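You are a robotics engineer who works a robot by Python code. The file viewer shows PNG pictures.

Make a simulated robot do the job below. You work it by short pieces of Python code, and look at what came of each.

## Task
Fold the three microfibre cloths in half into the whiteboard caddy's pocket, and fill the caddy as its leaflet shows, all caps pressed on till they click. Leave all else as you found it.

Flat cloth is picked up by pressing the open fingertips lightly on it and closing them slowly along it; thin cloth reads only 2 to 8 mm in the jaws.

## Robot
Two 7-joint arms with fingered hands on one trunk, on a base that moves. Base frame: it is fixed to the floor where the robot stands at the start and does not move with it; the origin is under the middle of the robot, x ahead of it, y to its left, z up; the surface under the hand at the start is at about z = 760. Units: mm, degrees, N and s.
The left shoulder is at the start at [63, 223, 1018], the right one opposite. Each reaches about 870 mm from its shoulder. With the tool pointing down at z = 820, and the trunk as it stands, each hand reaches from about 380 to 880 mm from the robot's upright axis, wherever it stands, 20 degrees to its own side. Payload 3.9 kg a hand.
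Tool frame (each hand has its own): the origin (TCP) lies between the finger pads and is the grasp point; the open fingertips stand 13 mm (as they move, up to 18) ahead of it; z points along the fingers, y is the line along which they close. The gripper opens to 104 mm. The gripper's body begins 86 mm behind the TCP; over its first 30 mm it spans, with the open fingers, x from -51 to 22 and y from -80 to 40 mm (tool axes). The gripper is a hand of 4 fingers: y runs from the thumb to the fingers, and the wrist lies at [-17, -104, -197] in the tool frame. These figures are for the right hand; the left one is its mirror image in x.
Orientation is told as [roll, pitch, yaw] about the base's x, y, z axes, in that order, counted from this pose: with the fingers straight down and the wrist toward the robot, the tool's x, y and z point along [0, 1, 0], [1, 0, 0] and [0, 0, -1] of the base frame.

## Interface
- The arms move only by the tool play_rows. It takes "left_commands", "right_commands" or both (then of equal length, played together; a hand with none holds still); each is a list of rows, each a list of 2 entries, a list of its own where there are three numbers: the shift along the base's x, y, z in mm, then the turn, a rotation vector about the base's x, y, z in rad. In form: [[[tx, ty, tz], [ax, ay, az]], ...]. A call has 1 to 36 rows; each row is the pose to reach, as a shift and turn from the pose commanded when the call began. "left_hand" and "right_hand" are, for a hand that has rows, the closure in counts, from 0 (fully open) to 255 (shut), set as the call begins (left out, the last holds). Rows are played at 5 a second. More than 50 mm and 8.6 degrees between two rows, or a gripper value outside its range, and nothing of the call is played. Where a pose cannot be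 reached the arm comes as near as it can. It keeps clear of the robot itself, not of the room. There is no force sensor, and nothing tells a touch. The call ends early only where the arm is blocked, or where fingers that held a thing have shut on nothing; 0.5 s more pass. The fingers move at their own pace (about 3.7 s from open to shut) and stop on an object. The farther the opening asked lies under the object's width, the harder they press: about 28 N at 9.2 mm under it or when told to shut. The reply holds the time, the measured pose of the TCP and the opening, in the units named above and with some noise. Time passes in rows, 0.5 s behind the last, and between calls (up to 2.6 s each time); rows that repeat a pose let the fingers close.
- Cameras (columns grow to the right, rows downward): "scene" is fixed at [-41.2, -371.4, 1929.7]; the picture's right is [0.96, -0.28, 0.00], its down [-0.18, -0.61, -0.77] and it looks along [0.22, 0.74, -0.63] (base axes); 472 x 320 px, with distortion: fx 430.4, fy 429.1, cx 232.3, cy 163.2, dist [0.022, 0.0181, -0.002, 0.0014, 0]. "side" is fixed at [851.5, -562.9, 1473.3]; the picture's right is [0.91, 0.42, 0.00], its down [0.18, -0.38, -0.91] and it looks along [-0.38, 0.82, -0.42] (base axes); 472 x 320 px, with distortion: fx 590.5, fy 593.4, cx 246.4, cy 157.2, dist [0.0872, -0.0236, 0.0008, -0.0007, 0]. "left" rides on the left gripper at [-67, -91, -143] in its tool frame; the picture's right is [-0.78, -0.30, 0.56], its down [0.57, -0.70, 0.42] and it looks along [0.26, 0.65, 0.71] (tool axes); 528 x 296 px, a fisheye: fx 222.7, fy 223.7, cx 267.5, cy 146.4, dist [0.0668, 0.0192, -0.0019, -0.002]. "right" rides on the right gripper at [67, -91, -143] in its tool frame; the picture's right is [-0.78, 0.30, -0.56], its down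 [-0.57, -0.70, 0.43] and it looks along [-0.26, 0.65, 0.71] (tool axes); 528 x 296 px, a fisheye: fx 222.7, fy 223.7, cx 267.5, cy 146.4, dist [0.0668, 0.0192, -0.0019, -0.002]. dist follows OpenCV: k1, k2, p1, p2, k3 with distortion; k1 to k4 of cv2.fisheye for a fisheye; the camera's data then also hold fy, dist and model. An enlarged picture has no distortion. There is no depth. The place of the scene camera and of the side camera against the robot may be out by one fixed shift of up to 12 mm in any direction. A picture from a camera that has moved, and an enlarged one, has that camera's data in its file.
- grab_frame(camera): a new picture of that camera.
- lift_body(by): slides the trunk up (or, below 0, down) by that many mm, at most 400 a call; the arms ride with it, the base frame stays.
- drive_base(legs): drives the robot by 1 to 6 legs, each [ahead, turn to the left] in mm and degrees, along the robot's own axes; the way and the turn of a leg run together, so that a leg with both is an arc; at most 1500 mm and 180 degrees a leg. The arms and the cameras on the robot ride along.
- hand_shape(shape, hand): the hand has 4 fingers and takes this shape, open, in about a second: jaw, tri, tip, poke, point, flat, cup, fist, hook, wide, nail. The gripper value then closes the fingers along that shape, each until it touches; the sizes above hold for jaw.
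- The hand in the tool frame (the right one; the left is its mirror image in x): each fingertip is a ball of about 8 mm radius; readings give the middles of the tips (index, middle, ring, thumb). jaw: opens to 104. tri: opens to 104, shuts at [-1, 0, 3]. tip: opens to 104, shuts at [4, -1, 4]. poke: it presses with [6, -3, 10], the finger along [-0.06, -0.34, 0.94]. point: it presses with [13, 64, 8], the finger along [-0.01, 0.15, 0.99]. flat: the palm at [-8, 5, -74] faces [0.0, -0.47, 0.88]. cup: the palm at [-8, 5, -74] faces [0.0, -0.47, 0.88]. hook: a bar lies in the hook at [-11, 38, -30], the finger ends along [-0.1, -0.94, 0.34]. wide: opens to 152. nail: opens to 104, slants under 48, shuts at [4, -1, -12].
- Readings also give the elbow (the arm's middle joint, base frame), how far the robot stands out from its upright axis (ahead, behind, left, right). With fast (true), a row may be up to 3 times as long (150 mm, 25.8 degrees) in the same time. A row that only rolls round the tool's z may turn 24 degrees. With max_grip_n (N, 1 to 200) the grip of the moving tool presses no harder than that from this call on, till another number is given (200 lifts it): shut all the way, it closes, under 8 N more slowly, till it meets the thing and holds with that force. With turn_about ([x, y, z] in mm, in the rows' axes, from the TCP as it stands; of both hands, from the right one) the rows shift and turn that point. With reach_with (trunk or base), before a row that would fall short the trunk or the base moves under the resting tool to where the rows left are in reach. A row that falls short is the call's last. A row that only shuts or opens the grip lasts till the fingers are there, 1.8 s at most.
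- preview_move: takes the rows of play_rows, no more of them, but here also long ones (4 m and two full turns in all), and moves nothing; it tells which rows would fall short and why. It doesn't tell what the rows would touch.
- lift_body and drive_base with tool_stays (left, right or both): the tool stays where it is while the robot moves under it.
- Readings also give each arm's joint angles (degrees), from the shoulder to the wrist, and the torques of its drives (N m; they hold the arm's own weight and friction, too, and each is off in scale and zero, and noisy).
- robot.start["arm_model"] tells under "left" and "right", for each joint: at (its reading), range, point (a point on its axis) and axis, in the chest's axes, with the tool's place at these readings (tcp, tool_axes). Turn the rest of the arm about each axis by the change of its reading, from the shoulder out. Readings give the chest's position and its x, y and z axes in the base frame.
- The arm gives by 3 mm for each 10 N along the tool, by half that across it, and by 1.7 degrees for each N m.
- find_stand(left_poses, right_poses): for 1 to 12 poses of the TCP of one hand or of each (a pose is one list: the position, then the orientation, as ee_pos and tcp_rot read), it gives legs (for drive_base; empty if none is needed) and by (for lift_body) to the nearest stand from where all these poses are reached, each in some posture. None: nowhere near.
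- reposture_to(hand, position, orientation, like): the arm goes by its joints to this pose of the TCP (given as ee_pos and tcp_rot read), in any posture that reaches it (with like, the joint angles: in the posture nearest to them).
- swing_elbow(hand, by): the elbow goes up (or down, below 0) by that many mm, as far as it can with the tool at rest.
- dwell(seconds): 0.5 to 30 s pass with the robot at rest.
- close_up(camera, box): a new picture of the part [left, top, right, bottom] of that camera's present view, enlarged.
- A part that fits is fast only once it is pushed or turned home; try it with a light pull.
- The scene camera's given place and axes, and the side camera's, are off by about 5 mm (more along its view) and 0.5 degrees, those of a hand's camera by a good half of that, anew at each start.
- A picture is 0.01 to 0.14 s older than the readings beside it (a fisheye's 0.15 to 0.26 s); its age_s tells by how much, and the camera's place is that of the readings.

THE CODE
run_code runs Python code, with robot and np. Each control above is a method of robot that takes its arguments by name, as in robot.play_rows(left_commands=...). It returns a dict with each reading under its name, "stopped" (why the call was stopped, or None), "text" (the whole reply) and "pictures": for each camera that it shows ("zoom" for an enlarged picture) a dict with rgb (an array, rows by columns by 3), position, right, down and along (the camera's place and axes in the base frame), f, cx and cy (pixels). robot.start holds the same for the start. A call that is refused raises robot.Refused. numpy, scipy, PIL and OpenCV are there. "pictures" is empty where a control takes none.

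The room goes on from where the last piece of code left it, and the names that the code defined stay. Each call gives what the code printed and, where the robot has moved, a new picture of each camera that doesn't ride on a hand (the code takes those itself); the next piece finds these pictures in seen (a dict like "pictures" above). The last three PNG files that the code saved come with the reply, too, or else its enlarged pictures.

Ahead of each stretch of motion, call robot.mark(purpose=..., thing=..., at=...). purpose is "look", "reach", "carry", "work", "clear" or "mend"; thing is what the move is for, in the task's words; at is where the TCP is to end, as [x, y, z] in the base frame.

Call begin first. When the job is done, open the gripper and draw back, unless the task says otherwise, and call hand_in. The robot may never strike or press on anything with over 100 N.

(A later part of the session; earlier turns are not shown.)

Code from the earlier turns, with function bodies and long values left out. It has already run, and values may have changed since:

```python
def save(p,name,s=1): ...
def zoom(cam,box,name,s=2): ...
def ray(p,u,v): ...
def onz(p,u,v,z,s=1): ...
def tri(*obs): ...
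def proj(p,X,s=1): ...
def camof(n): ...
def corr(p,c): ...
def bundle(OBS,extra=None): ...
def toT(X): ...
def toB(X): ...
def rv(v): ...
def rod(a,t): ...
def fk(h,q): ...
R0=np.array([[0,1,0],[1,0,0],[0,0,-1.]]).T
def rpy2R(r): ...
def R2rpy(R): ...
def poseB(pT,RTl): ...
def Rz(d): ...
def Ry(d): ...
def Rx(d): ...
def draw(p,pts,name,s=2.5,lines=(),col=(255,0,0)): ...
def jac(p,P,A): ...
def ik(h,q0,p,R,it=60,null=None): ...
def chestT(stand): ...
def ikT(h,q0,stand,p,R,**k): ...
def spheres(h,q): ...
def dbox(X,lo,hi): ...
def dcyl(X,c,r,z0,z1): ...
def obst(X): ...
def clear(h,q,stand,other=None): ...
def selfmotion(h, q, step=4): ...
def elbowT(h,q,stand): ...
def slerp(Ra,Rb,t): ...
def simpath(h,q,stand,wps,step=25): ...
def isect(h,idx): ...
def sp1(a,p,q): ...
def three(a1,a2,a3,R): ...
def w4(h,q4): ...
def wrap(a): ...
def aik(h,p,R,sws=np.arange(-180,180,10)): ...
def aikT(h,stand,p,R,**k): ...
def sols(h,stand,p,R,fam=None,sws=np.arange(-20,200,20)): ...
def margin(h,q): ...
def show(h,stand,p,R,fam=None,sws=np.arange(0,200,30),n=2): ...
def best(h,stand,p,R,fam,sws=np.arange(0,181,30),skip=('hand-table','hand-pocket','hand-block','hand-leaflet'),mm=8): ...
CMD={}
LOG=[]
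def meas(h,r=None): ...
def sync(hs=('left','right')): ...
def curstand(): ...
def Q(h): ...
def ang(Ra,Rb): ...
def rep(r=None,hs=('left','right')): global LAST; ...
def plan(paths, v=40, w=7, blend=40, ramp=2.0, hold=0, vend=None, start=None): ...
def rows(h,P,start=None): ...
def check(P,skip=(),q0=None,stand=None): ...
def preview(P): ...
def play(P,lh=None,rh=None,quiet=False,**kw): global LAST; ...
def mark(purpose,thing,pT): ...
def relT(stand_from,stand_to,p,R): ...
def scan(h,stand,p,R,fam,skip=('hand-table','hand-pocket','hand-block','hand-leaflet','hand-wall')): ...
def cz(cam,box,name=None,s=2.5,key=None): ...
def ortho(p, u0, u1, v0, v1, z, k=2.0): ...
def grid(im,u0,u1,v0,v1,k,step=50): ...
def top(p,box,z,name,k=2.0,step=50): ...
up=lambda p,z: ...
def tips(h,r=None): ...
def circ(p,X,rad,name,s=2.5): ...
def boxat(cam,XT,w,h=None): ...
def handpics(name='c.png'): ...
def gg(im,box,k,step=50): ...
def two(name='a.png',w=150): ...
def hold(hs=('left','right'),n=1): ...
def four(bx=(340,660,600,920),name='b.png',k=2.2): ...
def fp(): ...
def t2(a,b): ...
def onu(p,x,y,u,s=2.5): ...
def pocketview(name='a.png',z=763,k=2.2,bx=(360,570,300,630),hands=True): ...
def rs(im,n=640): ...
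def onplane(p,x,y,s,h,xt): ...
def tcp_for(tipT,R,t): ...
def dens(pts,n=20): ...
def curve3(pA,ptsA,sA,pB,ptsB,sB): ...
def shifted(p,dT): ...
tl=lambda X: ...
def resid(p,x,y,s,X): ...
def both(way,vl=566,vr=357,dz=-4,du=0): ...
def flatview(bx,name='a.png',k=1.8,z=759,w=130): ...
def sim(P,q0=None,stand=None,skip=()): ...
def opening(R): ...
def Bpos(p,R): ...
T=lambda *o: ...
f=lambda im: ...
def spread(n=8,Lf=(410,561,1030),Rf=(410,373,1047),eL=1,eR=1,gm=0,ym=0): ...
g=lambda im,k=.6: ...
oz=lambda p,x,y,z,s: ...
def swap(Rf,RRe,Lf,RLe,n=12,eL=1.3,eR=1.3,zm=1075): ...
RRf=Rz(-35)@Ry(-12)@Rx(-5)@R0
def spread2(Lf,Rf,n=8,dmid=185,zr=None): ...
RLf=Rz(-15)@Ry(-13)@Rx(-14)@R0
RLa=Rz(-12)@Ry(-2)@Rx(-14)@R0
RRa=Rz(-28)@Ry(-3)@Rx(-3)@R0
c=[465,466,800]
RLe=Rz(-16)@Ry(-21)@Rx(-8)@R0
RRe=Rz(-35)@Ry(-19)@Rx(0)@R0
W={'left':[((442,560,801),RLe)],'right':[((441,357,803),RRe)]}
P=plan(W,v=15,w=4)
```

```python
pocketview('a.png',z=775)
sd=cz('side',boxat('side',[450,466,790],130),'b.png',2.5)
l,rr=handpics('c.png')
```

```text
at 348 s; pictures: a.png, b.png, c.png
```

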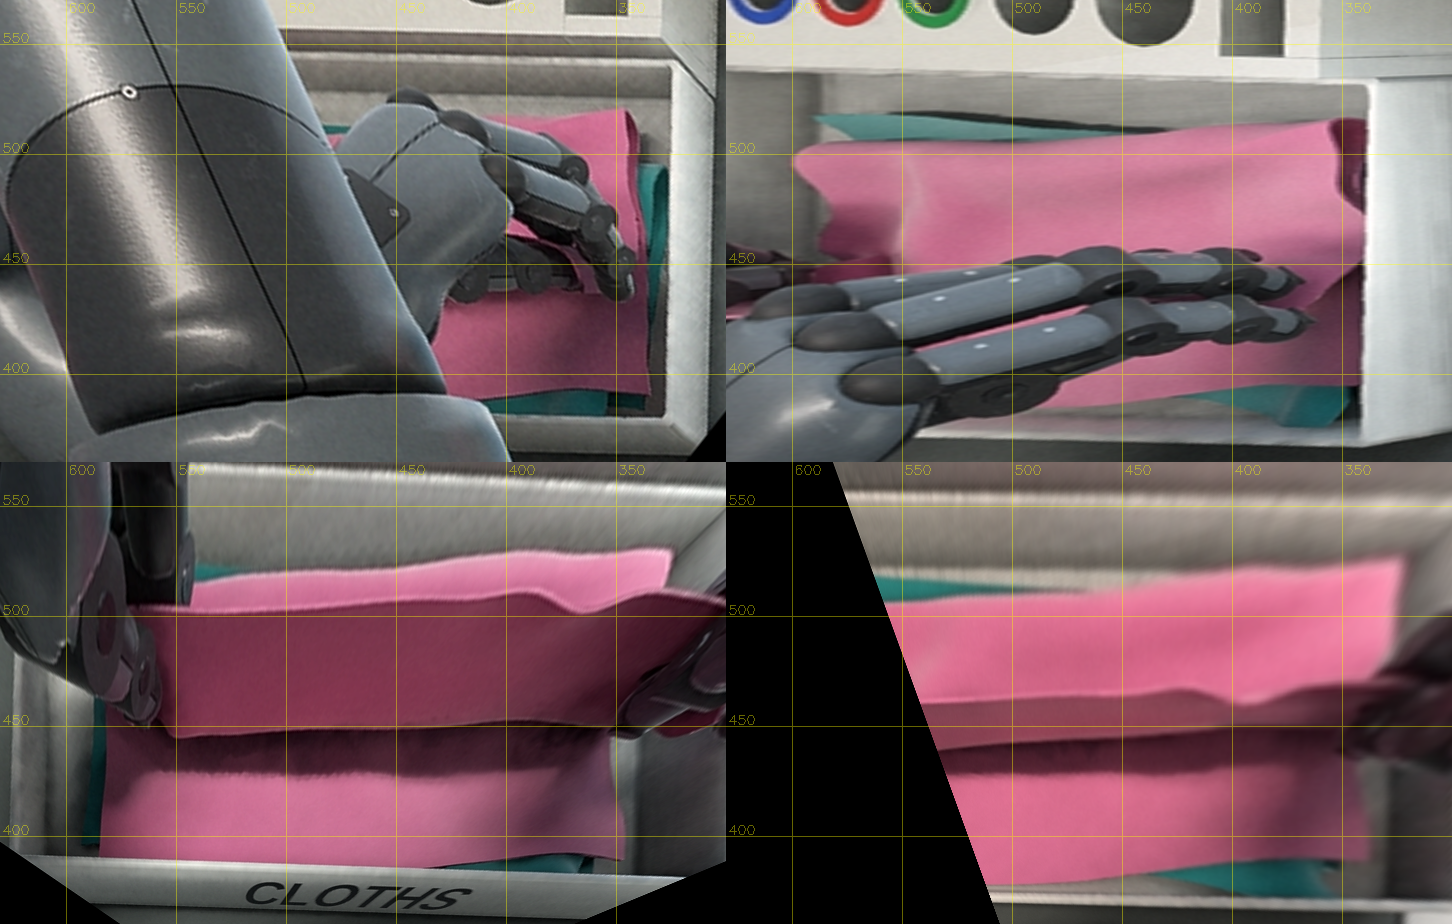

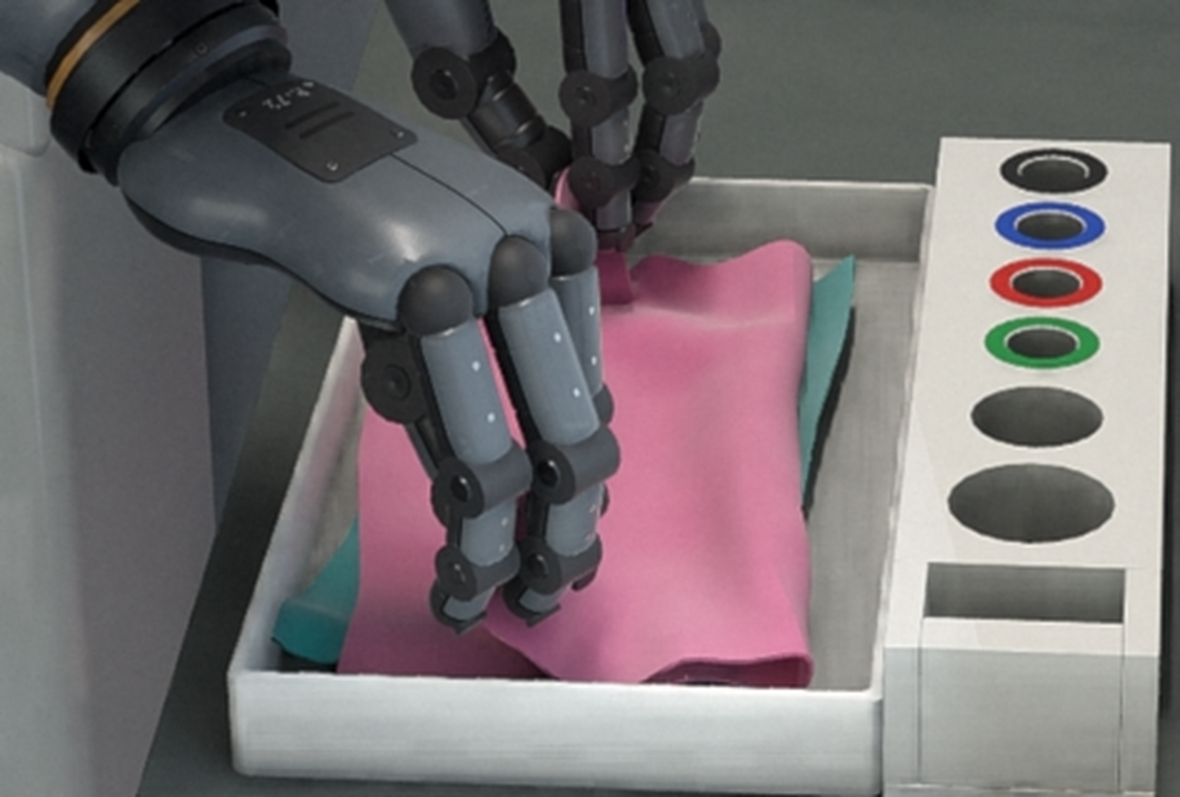

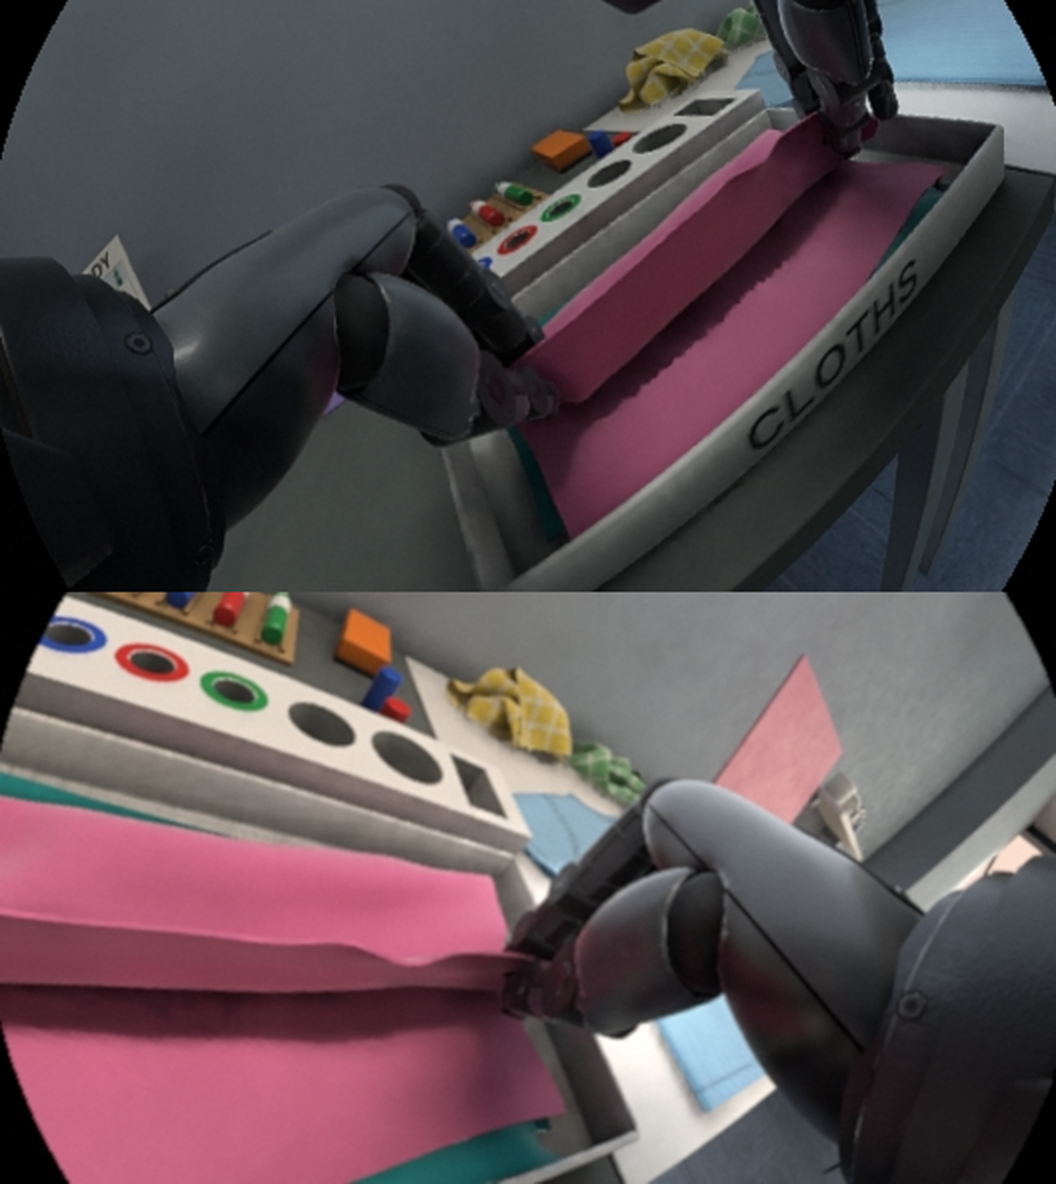

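```python
RLe2=Rz(-16)@Ry(-28)@Rx(-8)@R0; RRe2=Rz(-33)@Ry(-26)@Rx(2)@R0
pl=np.array([433,560,793.]);pr=np.array([434,357,794.])
P=plan({'left':[(pl,RLe2)],'right':[(pr,RRe2)]},v=7,w=3); q=check(P,skip=('hand-block','hand-table'))
mark('work','pink cloth',pl); play(P)
zs=(0,0,2,5,10,18,28)
P={'left':[(pl+[-.25*z,0,z],RLe2) for z in zs],'right':[(pr+[-.25*z,0,z],RRe2) for z in zs]}
RLu=Rz(-15)@Ry(-8)@Rx(-12)@R0; RRu=Rz(-15)@Ry(-10)@Rx(5)@R0
P2=plan({'left':[((432,563,855),RLe2),((490,620,900),RLu)],'right':[((432,359,855),RRe2),((480,410,900),RRu)]},v=28,w=6,blend=25,start={h:P[h][-1] for h in P})
P={h:P[h]+P2[h] for h in P}
check(P,skip=('hand-pocket','hand-block','hand-table'))
if preview(P):
    mark('clear','pink cloth',(490,620,900)); play(P,lh=186,rh=186)
```

```text
sim left rows 4 err 0.0 margin 28 q [ 15.  43. -50. 115.  11. -26.  39.] el [-49. 794. 920.] [(47, 'cam-ocap', 3), (52, 'hand-pocket', 3), (80, 'elbow-disp', 0), (109, 'elbow-jug', 0)]
  sim right rows 4 err 0.0 margin 18 q [ 106.   25. -129.  110. -115.   93.  -15.] el [ 368.  296. 1222.] [(47, 'cap-ocam', 3), (57, 'hand-pocket', 3), (143, 'wrist-chest', 3), (447, 'cap-disp', 3)]
t 349.2 stopped: None stand [ -56.7  361.    21.1 1131.3]
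  NOTE ["left joints allow a turn about the tool's z of: [230.0, -20.0]", "right joints allow a turn about the tool's z of: [230.0, -120.0]"]
  left [433.4 560.  793.8] rpy [ -8.2 -28.2 -15.9] err [0.4 0.  0.8] 0.3 w 0.0 q [ 15.  43. -50. 115.  11. -26.  38.] el [-50. 793. 919.] [(47, 'cam-ocap'), (54, 'hand-pocket')]
  right [433.8 356.4 794.5] rpy [  2.2 -25.9 -33.1] err [-0.2 -0.6  0.5] 0.2 w 0.0 q [ 106.   26. -128.  110. -115.   93.  -15.] el [ 368.  295. 1223.] [(47, 'cap-ocam'), (58, 'hand-pocket')]
  sim left rows 14 err 0.1 margin 21 q [ 50.  55. -53. 110.  63. -48.  30.] el [  58.  850. 1051.] [(42, 'elbow-disp', 10), (47, 'cam-ocap', 0), (48, 'elbow-jug', 12), (61, 'cam-ocam', 9)]
  sim right rows 14 err 0.0 margin 18 q [ 124.   52. -126.  118. -116.   68.  -47.] el [ 342.  179. 1324.] [(47, 'cap-ocam', 0), (61, 'cam-ocam', 9), (136, 'wrist-chest', 6), (410, 'hand-wall', 13)]
  preview: every row is in reach
t 353.3 stopped: None stand [ -56.6  361.    21.1 1131.6]
  NOTE ["left joints allow a turn about the tool's z of: [180.0, -150.0]", "right joints allow a turn about the tool's z of: [270.0, -70.0]"]
  left [490.6 620.6 900.4] rpy [-12.   -8.3 -14.9] err [0.6 0.6 0.4] 0.3 w 28.1 q [ 50.  55. -52. 110.  62. -48.  30.] el [  56.  850. 1048.] [(50, 'elbow-jug'), (52, 'elbow-disp')]
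  right [480.2 408.9 900.2] rpy [  5.  -10.  -14.8] err [ 0.2 -1.1  0.2] 0.2 w 28.1 q [ 124.   52. -126.  118. -116.   68.  -47.] el [ 342.  177. 1324.] [(87, 'cam-ocam'), (171, 'hand-pocket')]
at 353 s; pictures: scene, side
```

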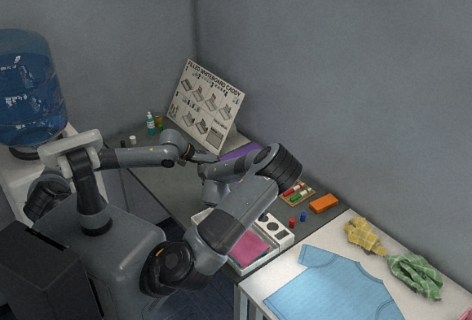

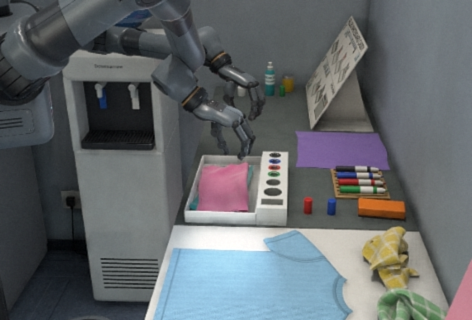

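```python
pocketview('a.png',z=772)
sd=cz('side',boxat('side',[455,466,780],130),'b.png',2.5)
```

```text
at 353 s; pictures: a.png, b.png
```

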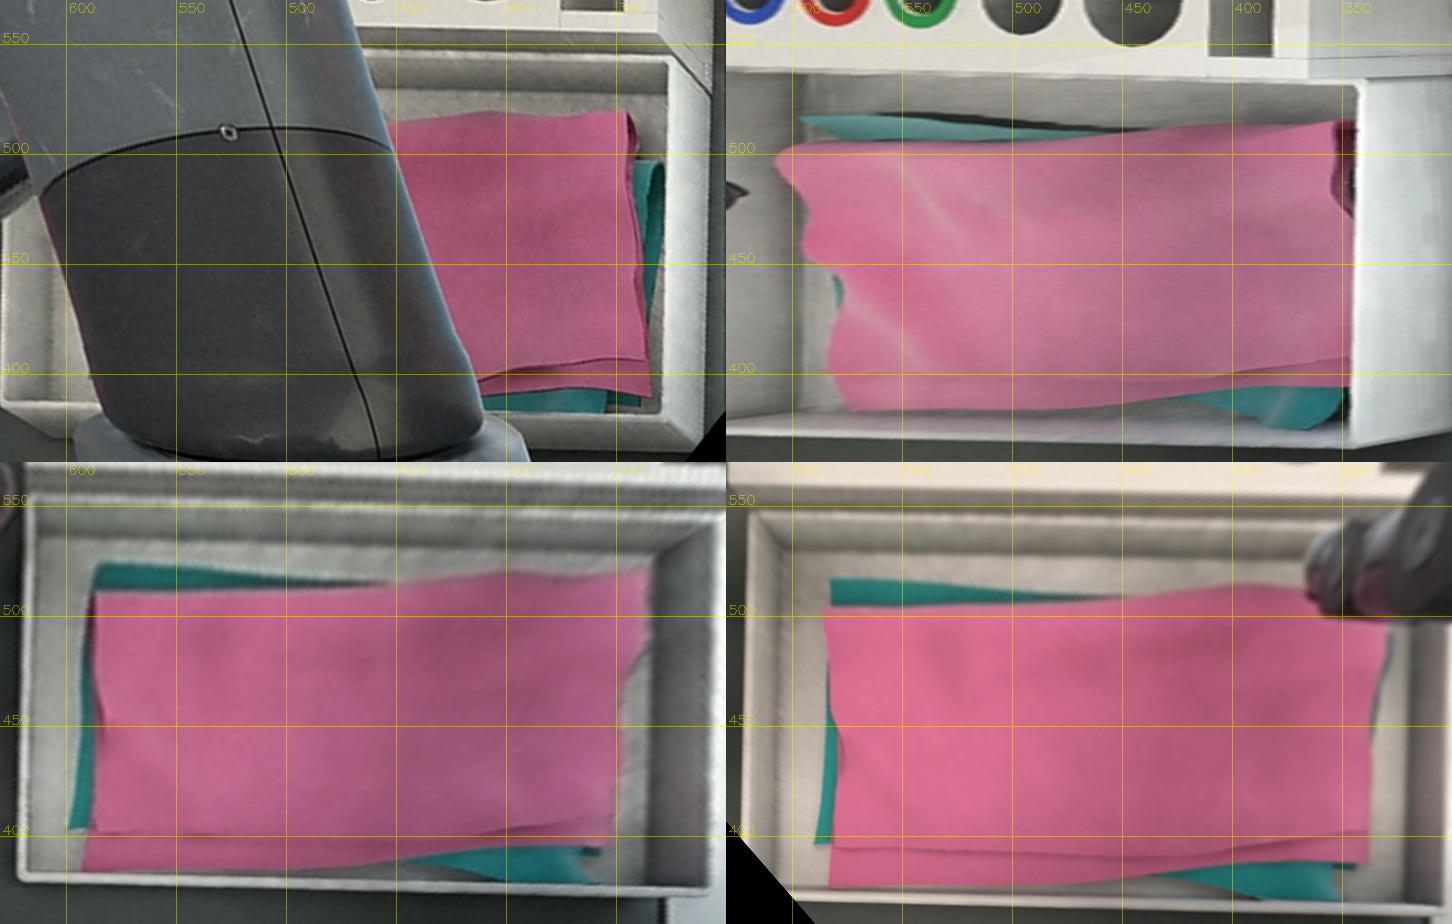

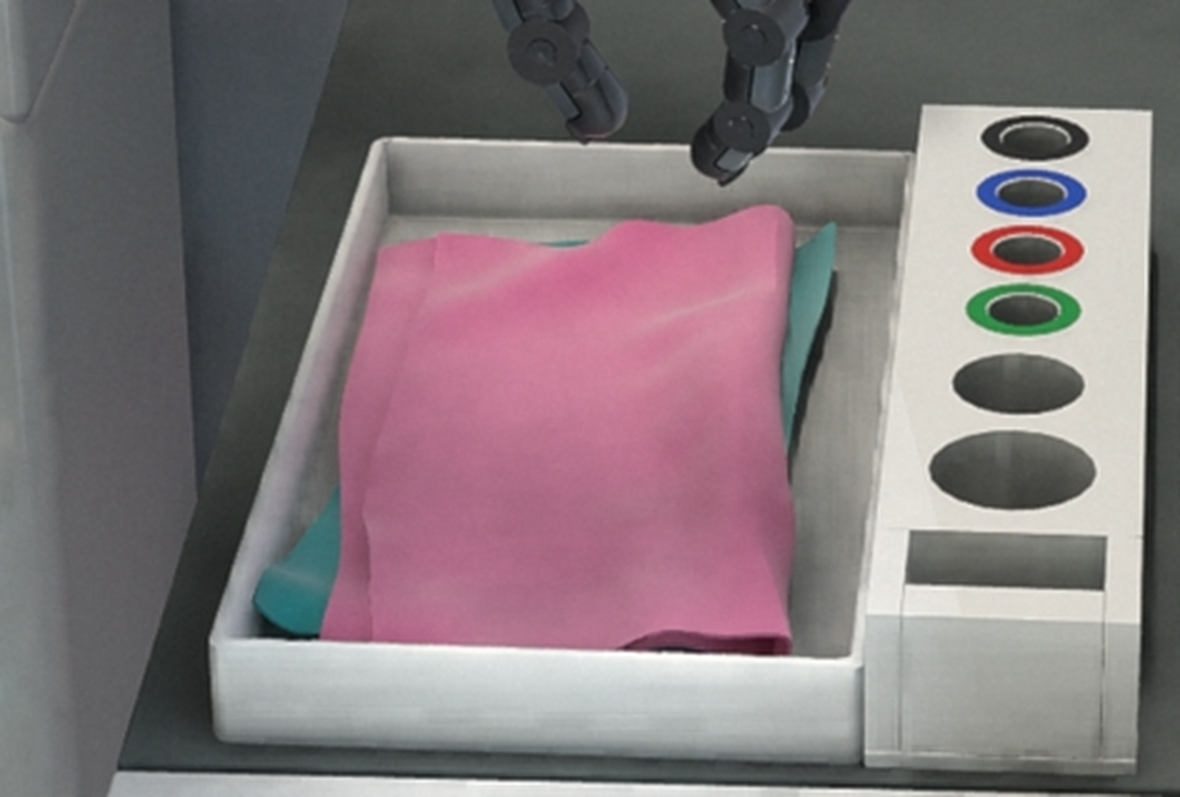

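```python
sd=cz('side',boxat('side',[740,730,760],150),'a.png',2.5)
sc=cz('scene',boxat('scene',[740,730,760],90),'b.png',2.5)
def drv(s,a,t):
    h=np.radians(s[2]); tt=np.radians(t); c=a*(np.sinc(tt/2/np.pi)); return (s[0]+c*np.cos(h+tt/2),s[1]+c*np.sin(h+tt/2),s[2]+t,s[3])
def ride(s0,s1,p,R):
    Rr=Rz(s1[2]-s0[2]); return np.array([s1[0],s1[1],s1[3]-s0[3]])+Rr@(np.array(p,float)-[s0[0],s0[1],0]),Rr@R
s0=curstand()
for a,t in[(100,0),(70,-12),(40,-20),(0,-28),(60,-18)]:
  for yaw in(45,20):
    s1=drv(s0,a,t); st={h:ride(s0,s1,*CMD[h]) for h in CMD}
    Rp=Rz(yaw)@R0; c=np.array([688,655,769.])
    print((a,t),yaw,np.round(s1),[clear(h,Q(h),s1)[:2] for h in('left','right')])
    P=plan({'left':[(c+[-15,0,70],Rp),(c,Rp)]},v=30,w=7,start=st); check(P,stand=s1,skip=('hand-table',))
```

```text
(100, 0) 45 [  37.  397.   21. 1132.] [[(23, 'elbow-disp'), (37, 'elbow-jug')], [(155, 'hand-block'), (171, 'hand-pocket')]]
  sim left rows 13 err 0.0 margin 32 q [ 61.  14. -69.  60.  26. -75.  89.] el [ 281.  724. 1007.] [(22, 'cap-ocam', 7), (23, 'elbow-disp', 0), (33, 'fore-ocam', 9), (41, 'elbow-jug', 0)]
(100, 0) 20 [  37.  397.   21. 1132.] [[(23, 'elbow-disp'), (37, 'elbow-jug')], [(155, 'hand-block'), (171, 'hand-pocket')]]
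  sim left rows 10 err 0.0 margin 35 q [ 59.  23. -68.  69.  30. -61.  67.] el [ 261.  764. 1006.] [(24, 'elbow-disp', 0), (43, 'cap-ocam', 5), (43, 'elbow-jug', 0), (55, 'cam-ocam', 2)]
(70, -12) 45 [  11.  379.    9. 1132.] [[(68, 'elbow-disp'), (118, 'elbow-jug')], [(157, 'hand-block'), (171, 'hand-pocket')]]
  sim left rows 15 err 0.0 margin 31 q [ 54.  31. -63.  70.  26. -77.  90.] el [ 285.  736. 1004.] [(58, 'hand-block', 14), (67, 'elbow-disp', 1), (81, 'cam-ocam', 2), (99, 'cap-ocam', 7)]
(70, -12) 20 [  11.  379.    9. 1132.] [[(68, 'elbow-disp'), (118, 'elbow-jug')], [(157, 'hand-block'), (171, 'hand-pocket')]]
  sim left rows 11 err 0.0 margin 34 q [ 51.  39. -62.  77.  30. -61.  68.] el [ 264.  771. 1008.] [(63, 'hand-block', 10), (68, 'elbow-disp', 0), (87, 'cam-ocam', 0), (107, 'cap-pocket', 10)]
(40, -20) 45 [ -18.  369.    1. 1132.] [[(115, 'elbow-disp'), (152, 'hand-block')], [(187, 'hand-block'), (191, 'hand-pocket')]]
  sim left rows 16 err 0.0 margin 33 q [ 50.  40. -59.  71.  28. -75.  90.] el [ 283.  731. 1009.] [(58, 'hand-block', 15), (88, 'cam-ocam', 0), (101, 'elbow-disp', 4), (107, 'cap-pocket', 15)]
(40, -20) 20 [ -18.  369.    1. 1132.] [[(115, 'elbow-disp'), (152, 'hand-block')], [(187, 'hand-block'), (191, 'hand-pocket')]]
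  sim left rows 13 err 0.0 margin 34 q [ 47.  48. -58.  78.  33. -59.  68.] el [ 262.  764. 1015.] [(63, 'hand-block', 12), (91, 'cam-ocam', 0), (98, 'elbow-disp', 4), (107, 'cap-pocket', 12)]
(0, -28) 45 [ -57.  361.   -7. 1132.] [[(152, 'hand-block'), (166, 'elbow-disp')], [(197, 'wrist-chest'), (200, 'hand-table')]]
  sim left rows 17 err 0.0 margin 32 q [ 47.  48. -56.  68.  31. -72.  89.] el [ 277.  713. 1018.] [(58, 'hand-block', 16), (91, 'cam-ocam', 0), (107, 'cap-pocket', 16), (115, 'hand-pocket', 15)]
(0, -28) 20 [ -57.  361.   -7. 1132.] [[(152, 'hand-block'), (166, 'elbow-disp')], [(197, 'wrist-chest'), (200, 'hand-table')]]
  sim left rows 16 err 0.0 margin 33 q [ 44.  55. -55.  75.  36. -56.  67.] el [ 257.  746. 1025.] [(63, 'hand-block', 15), (93, 'cam-ocam', 0), (108, 'cap-pocket', 15), (115, 'hand-pocket', 14)]
(60, -18) 45 [   2.  374.    3. 1132.] [[(104, 'elbow-disp'), (152, 'hand-block')], [(172, 'hand-block'), (183, 'hand-pocket')]]
  sim left rows 16 err 0.0 margin 31 q [ 50.  40. -60.  75.  27. -77.  91.] el [ 289.  744. 1005.] [(58, 'hand-block', 15), (87, 'cam-ocam', 0), (93, 'elbow-disp', 3), (106, 'cap-pocket', 15)]
(60, -18) 20 [   2.  374.    3. 1132.] [[(104, 'elbow-disp'), (152, 'hand-block')], [(172, 'hand-block'), (183, 'hand-pocket')]]
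  sim left rows 12 err 0.0 margin 34 q [ 47.  47. -59.  82.  31. -61.  70.] el [ 267.  776. 1012.] [(63, 'hand-block', 11), (89, 'elbow-disp', 4), (90, 'cam-ocam', 0), (107, 'cap-pocket', 11)]
at 353 s; pictures: a.png, b.png
```

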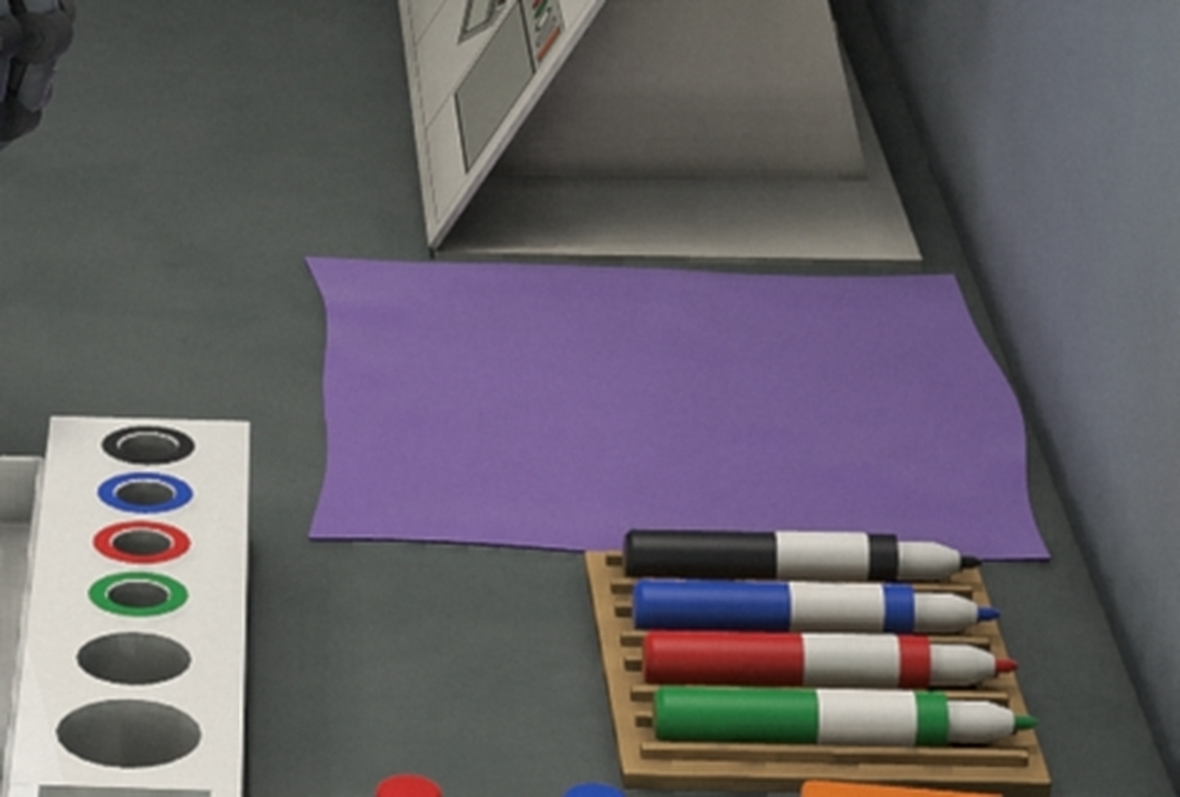

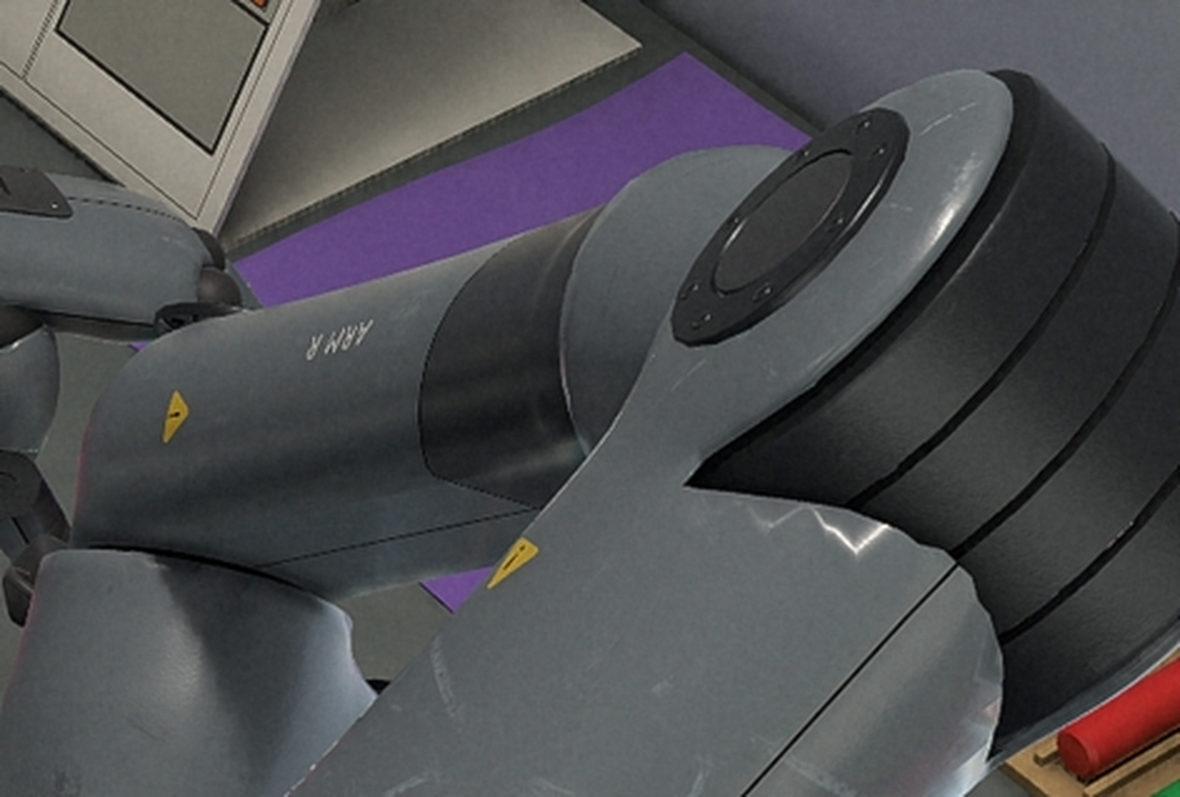

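```python
print([oz(sd,*p,759,2.5) for p in[(310,538),(306,257),(955,275),(1049,558),(327,450),(585,550)]], oz(sd,250,422,802.3,2.5))
for x in LOG:
    if 203<x['time_s']<230 or 28<x['time_s']<44:
        p,R=meas('left',x); print(x['time_s'],p,np.round(R2rpy(R),1),x['left_width'],np.round(x['left_fingertips'],1).tolist(),x['stopped'])
```

```text
[array([633.1, 612.3, 759. ]), array([637.9, 863.4, 759. ]), array([890.9, 855.3, 759. ]), array([885.9, 607.2, 759. ]), array([641.1, 684.3, 759. ]), array([727.5, 606.8, 759. ])] [611.3 613.6 802.3]
28.4 [503.2 836.8 770. ] [-1.9 -0.3 -9.9] 0.0 [[-7.7, 4.0, 5.0], [11.1, 3.4, 4.5], [28.7, 0.1, 0.6], [1.9, -0.2, 2.0]] None
31.1 [503.  837.4 798.6] [-0.9 -1.  -9.8] 86.1 [[-10.9, 51.1, 3.9], [10.6, 50.4, 4.1], [33.8, 49.8, 1.4], [0.1, -51.8, 3.5]] stopped in row 8 (right hand): the held thing left the tool; the commanded pose is now the measured one
32.1 [497.8 834.7 796.6] [-0.7 -0.5 -9.9] 86.1 [[-10.9, 51.1, 3.9], [10.6, 50.4, 4.1], [33.8, 49.8, 1.4], [0.1, -51.8, 3.5]] None
33.7 [498.3 834.4 769.4] [-0.6 -0.5 -9.9] 85.9 [[-10.9, 51.1, 3.9], [10.6, 50.4, 4.1], [33.8, 49.8, 1.4], [0.1, -51.8, 3.5]] None
35.4 [497.8 834.4 770. ] [-0.6 -0.3 -9.9] 43.7 [[-8.6, 25.9, 4.1], [11.0, 30.1, 3.5], [32.0, 25.0, 1.2], [0.3, -30.2, 2.5]] None
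36.5 [498.7 834.  770. ] [-0.6  0.2 -9.9] 38.6 [[-9.1, 24.2, 3.6], [10.7, 29.6, 3.0], [30.8, 21.0, 1.1], [-0.4, -27.9, 3.2]] None
37.7 [499.6 833.7 769.4] [ -0.7   0.1 -10. ] 29.2 [[-7.2, 18.7, 3.2], [10.8, 24.3, 3.4], [30.9, 18.2, 1.2], [-1.3, -15.7, 1.2]] None
39.0 [498.7 833.8 769.2] [-0.8  0.3 -9.9] 13.2 [[-7.5, 10.5, 3.0], [10.8, 12.9, 3.1], [30.4, 10.4, 0.7], [-0.6, -5.6, -0.9]] None
41.5 [500.4 834.  810.5] [-0.9  0.3 -9.8] 6.2 [[-8.4, 9.4, 3.7], [10.4, 9.6, 2.8], [29.9, 5.1, 1.1], [-0.6, -5.5, 0.7]] None
43.6 [502.7 835.4 920.6] [ -0.9   0.2 -10.2] 6.2 [[-8.4, 9.4, 3.7], [10.4, 9.6, 2.8], [29.9, 5.1, 1.1], [-0.6, -5.5, 0.7]] None
203.2 [500.9 931.8 776.9] [-0.7 -0.2 10. ] 100.4 [[-12.7, 58.0, 3.8], [11.1, 59.2, 3.7], [35.1, 61.0, 0.7], [0.2, -59.9, 0.5]] None
204.0 [501.4 932.1 768.9] [-0.7 -0.4 10. ] 100.2 [[-12.7, 58.0, 3.8], [11.1, 59.2, 3.7], [35.1, 61.0, 0.7], [0.2, -59.9, 0.5]] None
205.7 [500.6 887.7 769.5] [-0.7 -0.3 10.3] 101.2 [[-12.7, 58.0, 3.8], [10.6, 59.8, 4.3], [35.1, 61.0, 0.7], [0.2, -59.9, 0.5]] None
206.8 [498.3 911.1 769. ] [-0.8 -1.4 -2. ] 101.5 [[-12.7, 58.0, 3.8], [10.7, 59.2, 5.0], [35.1, 61.0, 0.7], [0.2, -59.9, 0.5]] None
208.5 [496.4 860.7 768.4] [-0.9 -1.5  8. ] 93.7 [[-12.7, 58.0, 3.8], [11.1, 60.4, 3.6], [35.1, 61.0, 0.7], [-2.0, -60.8, 0.5]] None
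210.4 [500.7 928.5 768.7] [-0.4 -1.1  3.1] 101.5 [[-12.7, 58.0, 3.8], [11.1, 60.4, 3.6], [35.1, 61.0, 0.7], [-0.5, -60.9, 1.0]] None
212.4 [496.4 861.1 769.1] [ 0.  -1.2  7. ] 94.5 [[-12.7, 58.0, 3.8], [11.1, 60.4, 3.6], [35.1, 61.0, 0.7], [0.5, -60.2, 1.7]] None
217.2 [397.7 868.4 770.2] [-0.3 -1.1 34. ] 79.1 [[-10.8, 47.6, 3.7], [11.6, 47.4, 4.5], [33.1, 47.2, 1.3], [0.1, -48.2, 3.4]] None
218.4 [398.  868.5 770.9] [-0.2 -0.5 34. ] 45.9 [[-9.6, 27.8, 3.5], [11.4, 34.2, 4.1], [32.6, 26.7, 1.1], [-0.3, -30.6, 3.5]] None
221.1 [397.8 868.  770.1] [-0.2 -0.2 34. ] 16.2 [[-7.9, 9.2, 2.6], [11.1, 19.6, 2.7], [30.0, 11.9, 0.7], [-1.0, -8.0, 0.3]] stopped in row 6 (left hand): the held thing left the tool; the commanded pose is now the measured one
222.5 [394.8 868.5 770.1] [-0.2 -0.3 34. ] 11.1 [[-7.9, 9.2, 2.6], [11.1, 14.8, 2.0], [29.9, 9.4, 1.1], [-0.7, -5.0, -0.2]] None
223.8 [404.4 873.4 805.3] [-0.3 -0.2 34. ] 11.1 [[-7.9, 9.2, 2.6], [11.1, 14.8, 2.0], [29.9, 9.4, 1.1], [-0.7, -5.0, -0.2]] None
228.4 [ 485.3  610.6 1106.2] [ -0.2 -22.    5.3] 6.8 [[-6.3, 7.9, 4.6], [10.5, 12.5, 1.6], [29.5, 7.3, 1.5], [1.2, -5.1, 1.7]] None
at 353 s; pictures: none, as the robot has not moved
```

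```python
s0=curstand(); s1=drv(s0,55,-14); st={h:ride(s0,s1,*CMD[h]) for h in CMD}; print(np.round(s1),st['left'][0],st['right'][0])
mark('reach','purple cloth',st['left'][0])
r=robot.drive_base(legs=[[55,-14]]); LAST=r; sync(); rep(r)
Rp=Rz(32)@Ry(0.4)@R0; c=np.array([692,651,770.3])
P=plan({'left':[(c+[-15,-3,75],Rp),(c+[0,0,14],Rp,14)]},v=30,w=7,blend=30); check(P,skip=('hand-table',)); preview(P)
```

```text
[  -3.  374.    7. 1132.] [589.6 493.5 900. ] [529.1 292.1 900. ]
t 354.9 stopped: None stand [  -3.5  373.7    7.2 1131.4]
  left [589.9 494.2 899.9] rpy [-11.9  -8.1 -29.2] err [0. 0. 0.] 0.0 w 28.1 q [ 50.  55. -52. 110.  63. -48.  30.] el [ 224.  821. 1049.] [(80, 'elbow-disp'), (87, 'cam-ocam')]
  right [529.1 291.4 900. ] rpy [  5.  -10.  -28.8] err [0. 0. 0.] 0.0 w 28.1 q [ 124.   52. -126.  119. -116.   68.  -47.] el [ 339.  100. 1324.] [(87, 'cam-ocam'), (162, 'hand-block')]
  sim left rows 15 err 0.0 margin 34 q [ 54.  37. -62.  73.  30. -69.  78.] el [ 275.  747. 1015.] [(74, 'hand-block', 14), (79, 'elbow-disp', 0), (88, 'cam-ocam', 0), (121, 'hand-pocket', 14)]
  preview: every row is in reach
at 355 s; pictures: scene, side
```

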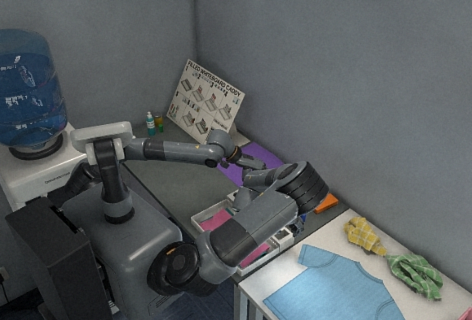

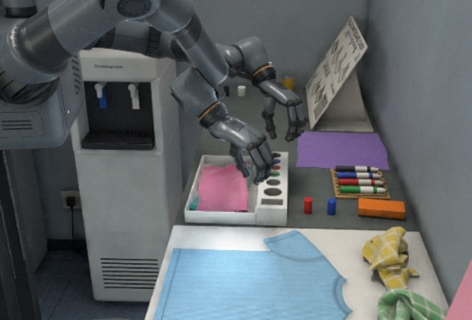

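```python
mark('reach','purple cloth',c+[0,0,14]); play(P,lh=30,max_grip_n=7)
lz=cz('left',boxat('left',c,200,200),'a.png',2); sd=cz('side',boxat('side',c,90),'b.png',2.5)
for t in tips('left'): print(toT(t).round(1),'left px',(proj(lz,t)[0]+.5)*2,'side px',(proj(sd,t)[0]+.5)*2.5)
```

```text
t 358.8 stopped: None stand [  -4.   374.2    7.2 1131.3]
  NOTE ["left joints allow a turn about the tool's z of: [90.0, -50.0]"]
  left [691.1 651.5 784.5] rpy [-0.   0.2 31.8] err [-0.9  0.5  0.2] 0.3 w 92.3 q [ 54.  37. -61.  73.  30. -69.  77.] el [ 273.  747. 1013.] [(74, 'hand-block'), (87, 'hand-table')]
[742.6 669.8 780.6] left px [446.1 229. ] side px [828.4 321.7]
[731.4 688.8 780.7] left px [368.8 284.9] side px [768.4 283.2]
[718.5 708.9 784.1] left px [280.9 339.7] side px [702.2 229.6]
[645.  623.6 781.6] left px [585.7 762.7] side px [375.2 402.6]
at 359 s; pictures: scene, side, a.png, b.png
```

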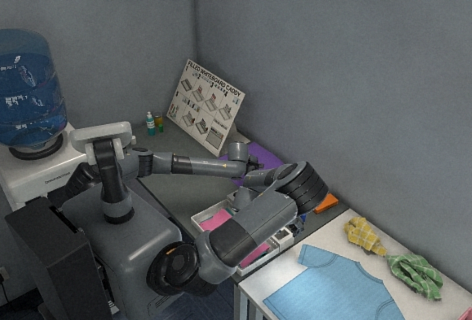

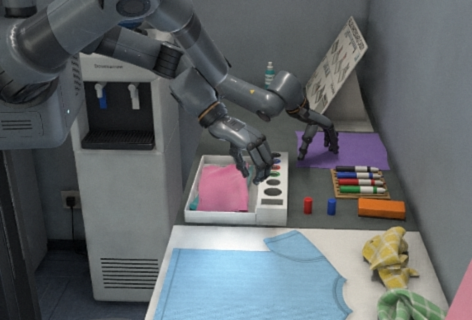

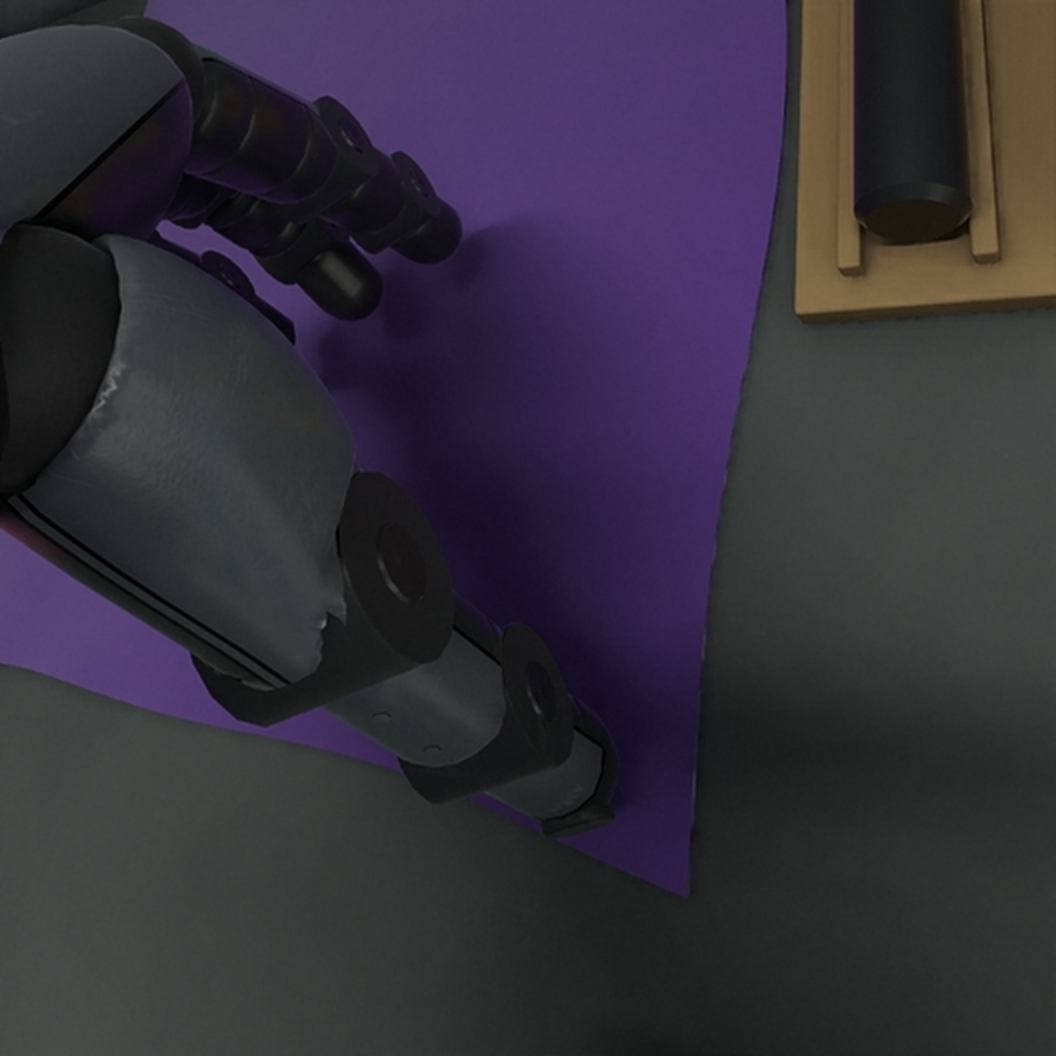

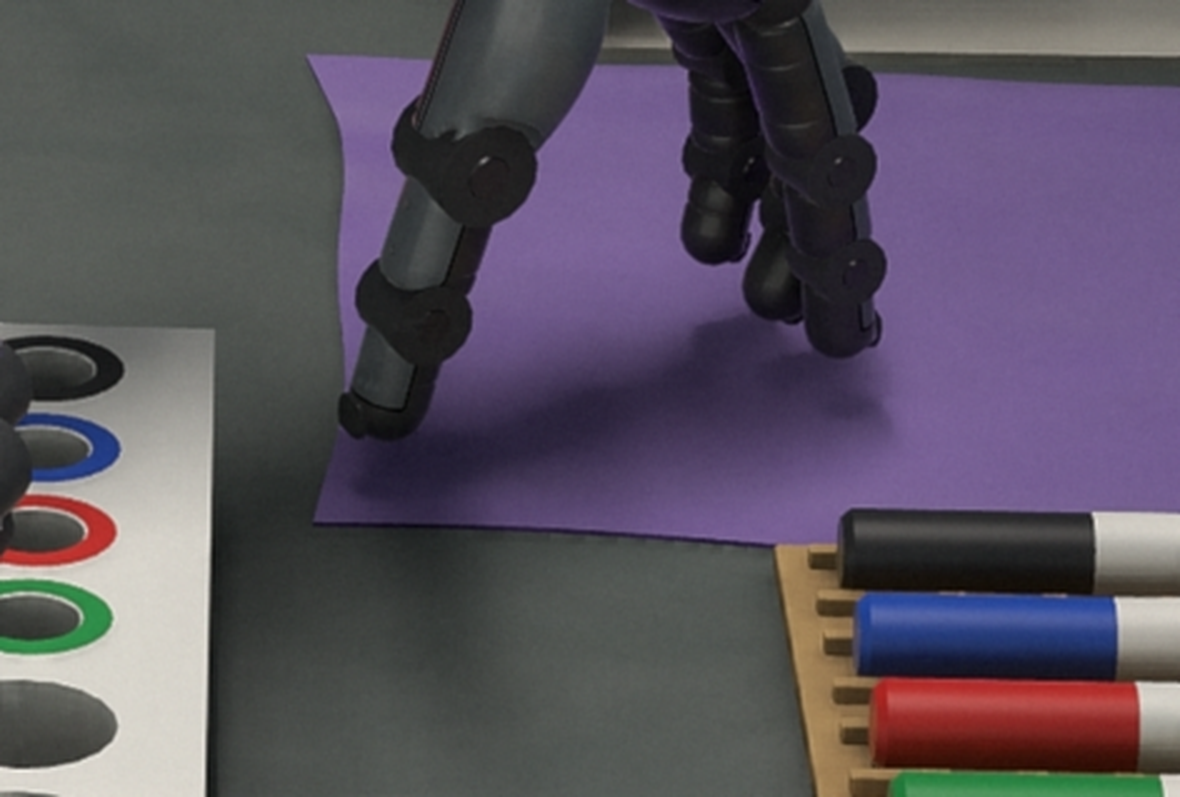

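```python
c=np.array([694,653,770.0])
mark('reach','purple cloth',c); play(plan({'left':[(c,Rp)]},v=7,w=6))
def tryplay(P,**k):
    try: return play(P,**k)
    except RuntimeError as e: print('  ->',e)
tryplay({'left':[(c,Rp)]*4},lh=150,max_grip_n=7); fp()
tryplay({'left':[(c+[0,0,.3],Rp)]*4},lh=225,max_grip_n=7); fp()
lz=cz('left',boxat('left',c,160,160),'a.png',2); sd=cz('side',boxat('side',c,90),'b.png',2.5)
```

```text
t 359.9 stopped: None stand [  -4.7  373.9    7.2 1131.4]
  NOTE ["left joints allow a turn about the tool's z of: [90.0, -50.0]"]
  left [693.4 653.4 772.9] rpy [ 0.1 -0.1 31.8] err [-0.6  0.4  2.9] 0.5 w 92.1 q [ 53.  36. -62.  70.  29. -67.  77.] el [ 273.  743. 1009.] [(65, 'hand-block'), (75, 'hand-table')]
t 362.3 stopped: stopped in row 3 (left hand): the held thing left the tool; the commanded pose is now the measured one stand [  -4.3  374.1    7.2 1131.3]
  NOTE ["left joints allow a turn about the tool's z of: [90.0, -50.0]", 'stopped in row 3 (left hand): the held thing left the tool; the commanded pose is now the measured one']
  left [693.1 653.5 772.7] rpy [ 0.1  0.1 31.7] err [-0.9  0.5  2.7] 0.4 w 42.1 q [ 53.  36. -62.  71.  29. -68.  77.] el [ 273.  743. 1009.] [(65, 'hand-block'), (75, 'hand-table')]
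  -> stopped: stopped in row 3 (left hand): the held thing left the tool; the commanded pose is now the measured one
left [[-8.5, 28.7, 3.7], [11.3, 29.4, 4.0], [31.5, 28.8, 0.1], [-0.8, -30.3, 3.3]]
right [[9.2, 21.8, 3.9], [-11.2, 21.5, 3.8], [-31.9, 22.8, 0.2], [0.2, -22.7, 3.4]]
t 363.6 stopped: None stand [  -4.5  374.2    7.2 1131.3]
  NOTE ["left joints allow a turn about the tool's z of: [90.0, -50.0]"]
  left [695.4 653.5 772.8] rpy [-0.1 -0.1 32.3] err [1.4 0.5 2.5] 0.6 w 16.7 q [ 54.  35. -62.  70.  29. -67.  78.] el [ 275.  741. 1009.] [(65, 'hand-block'), (75, 'hand-table')]
left [[-8.3, 16.8, 4.1], [10.3, 19.7, 3.3], [30.8, 13.0, 1.1], [0.1, -17.4, 2.8]]
right [[9.2, 21.8, 3.9], [-11.2, 21.5, 3.8], [-31.9, 22.8, 0.2], [0.2, -22.7, 3.4]]
at 364 s; pictures: scene, side, a.png, b.png
```

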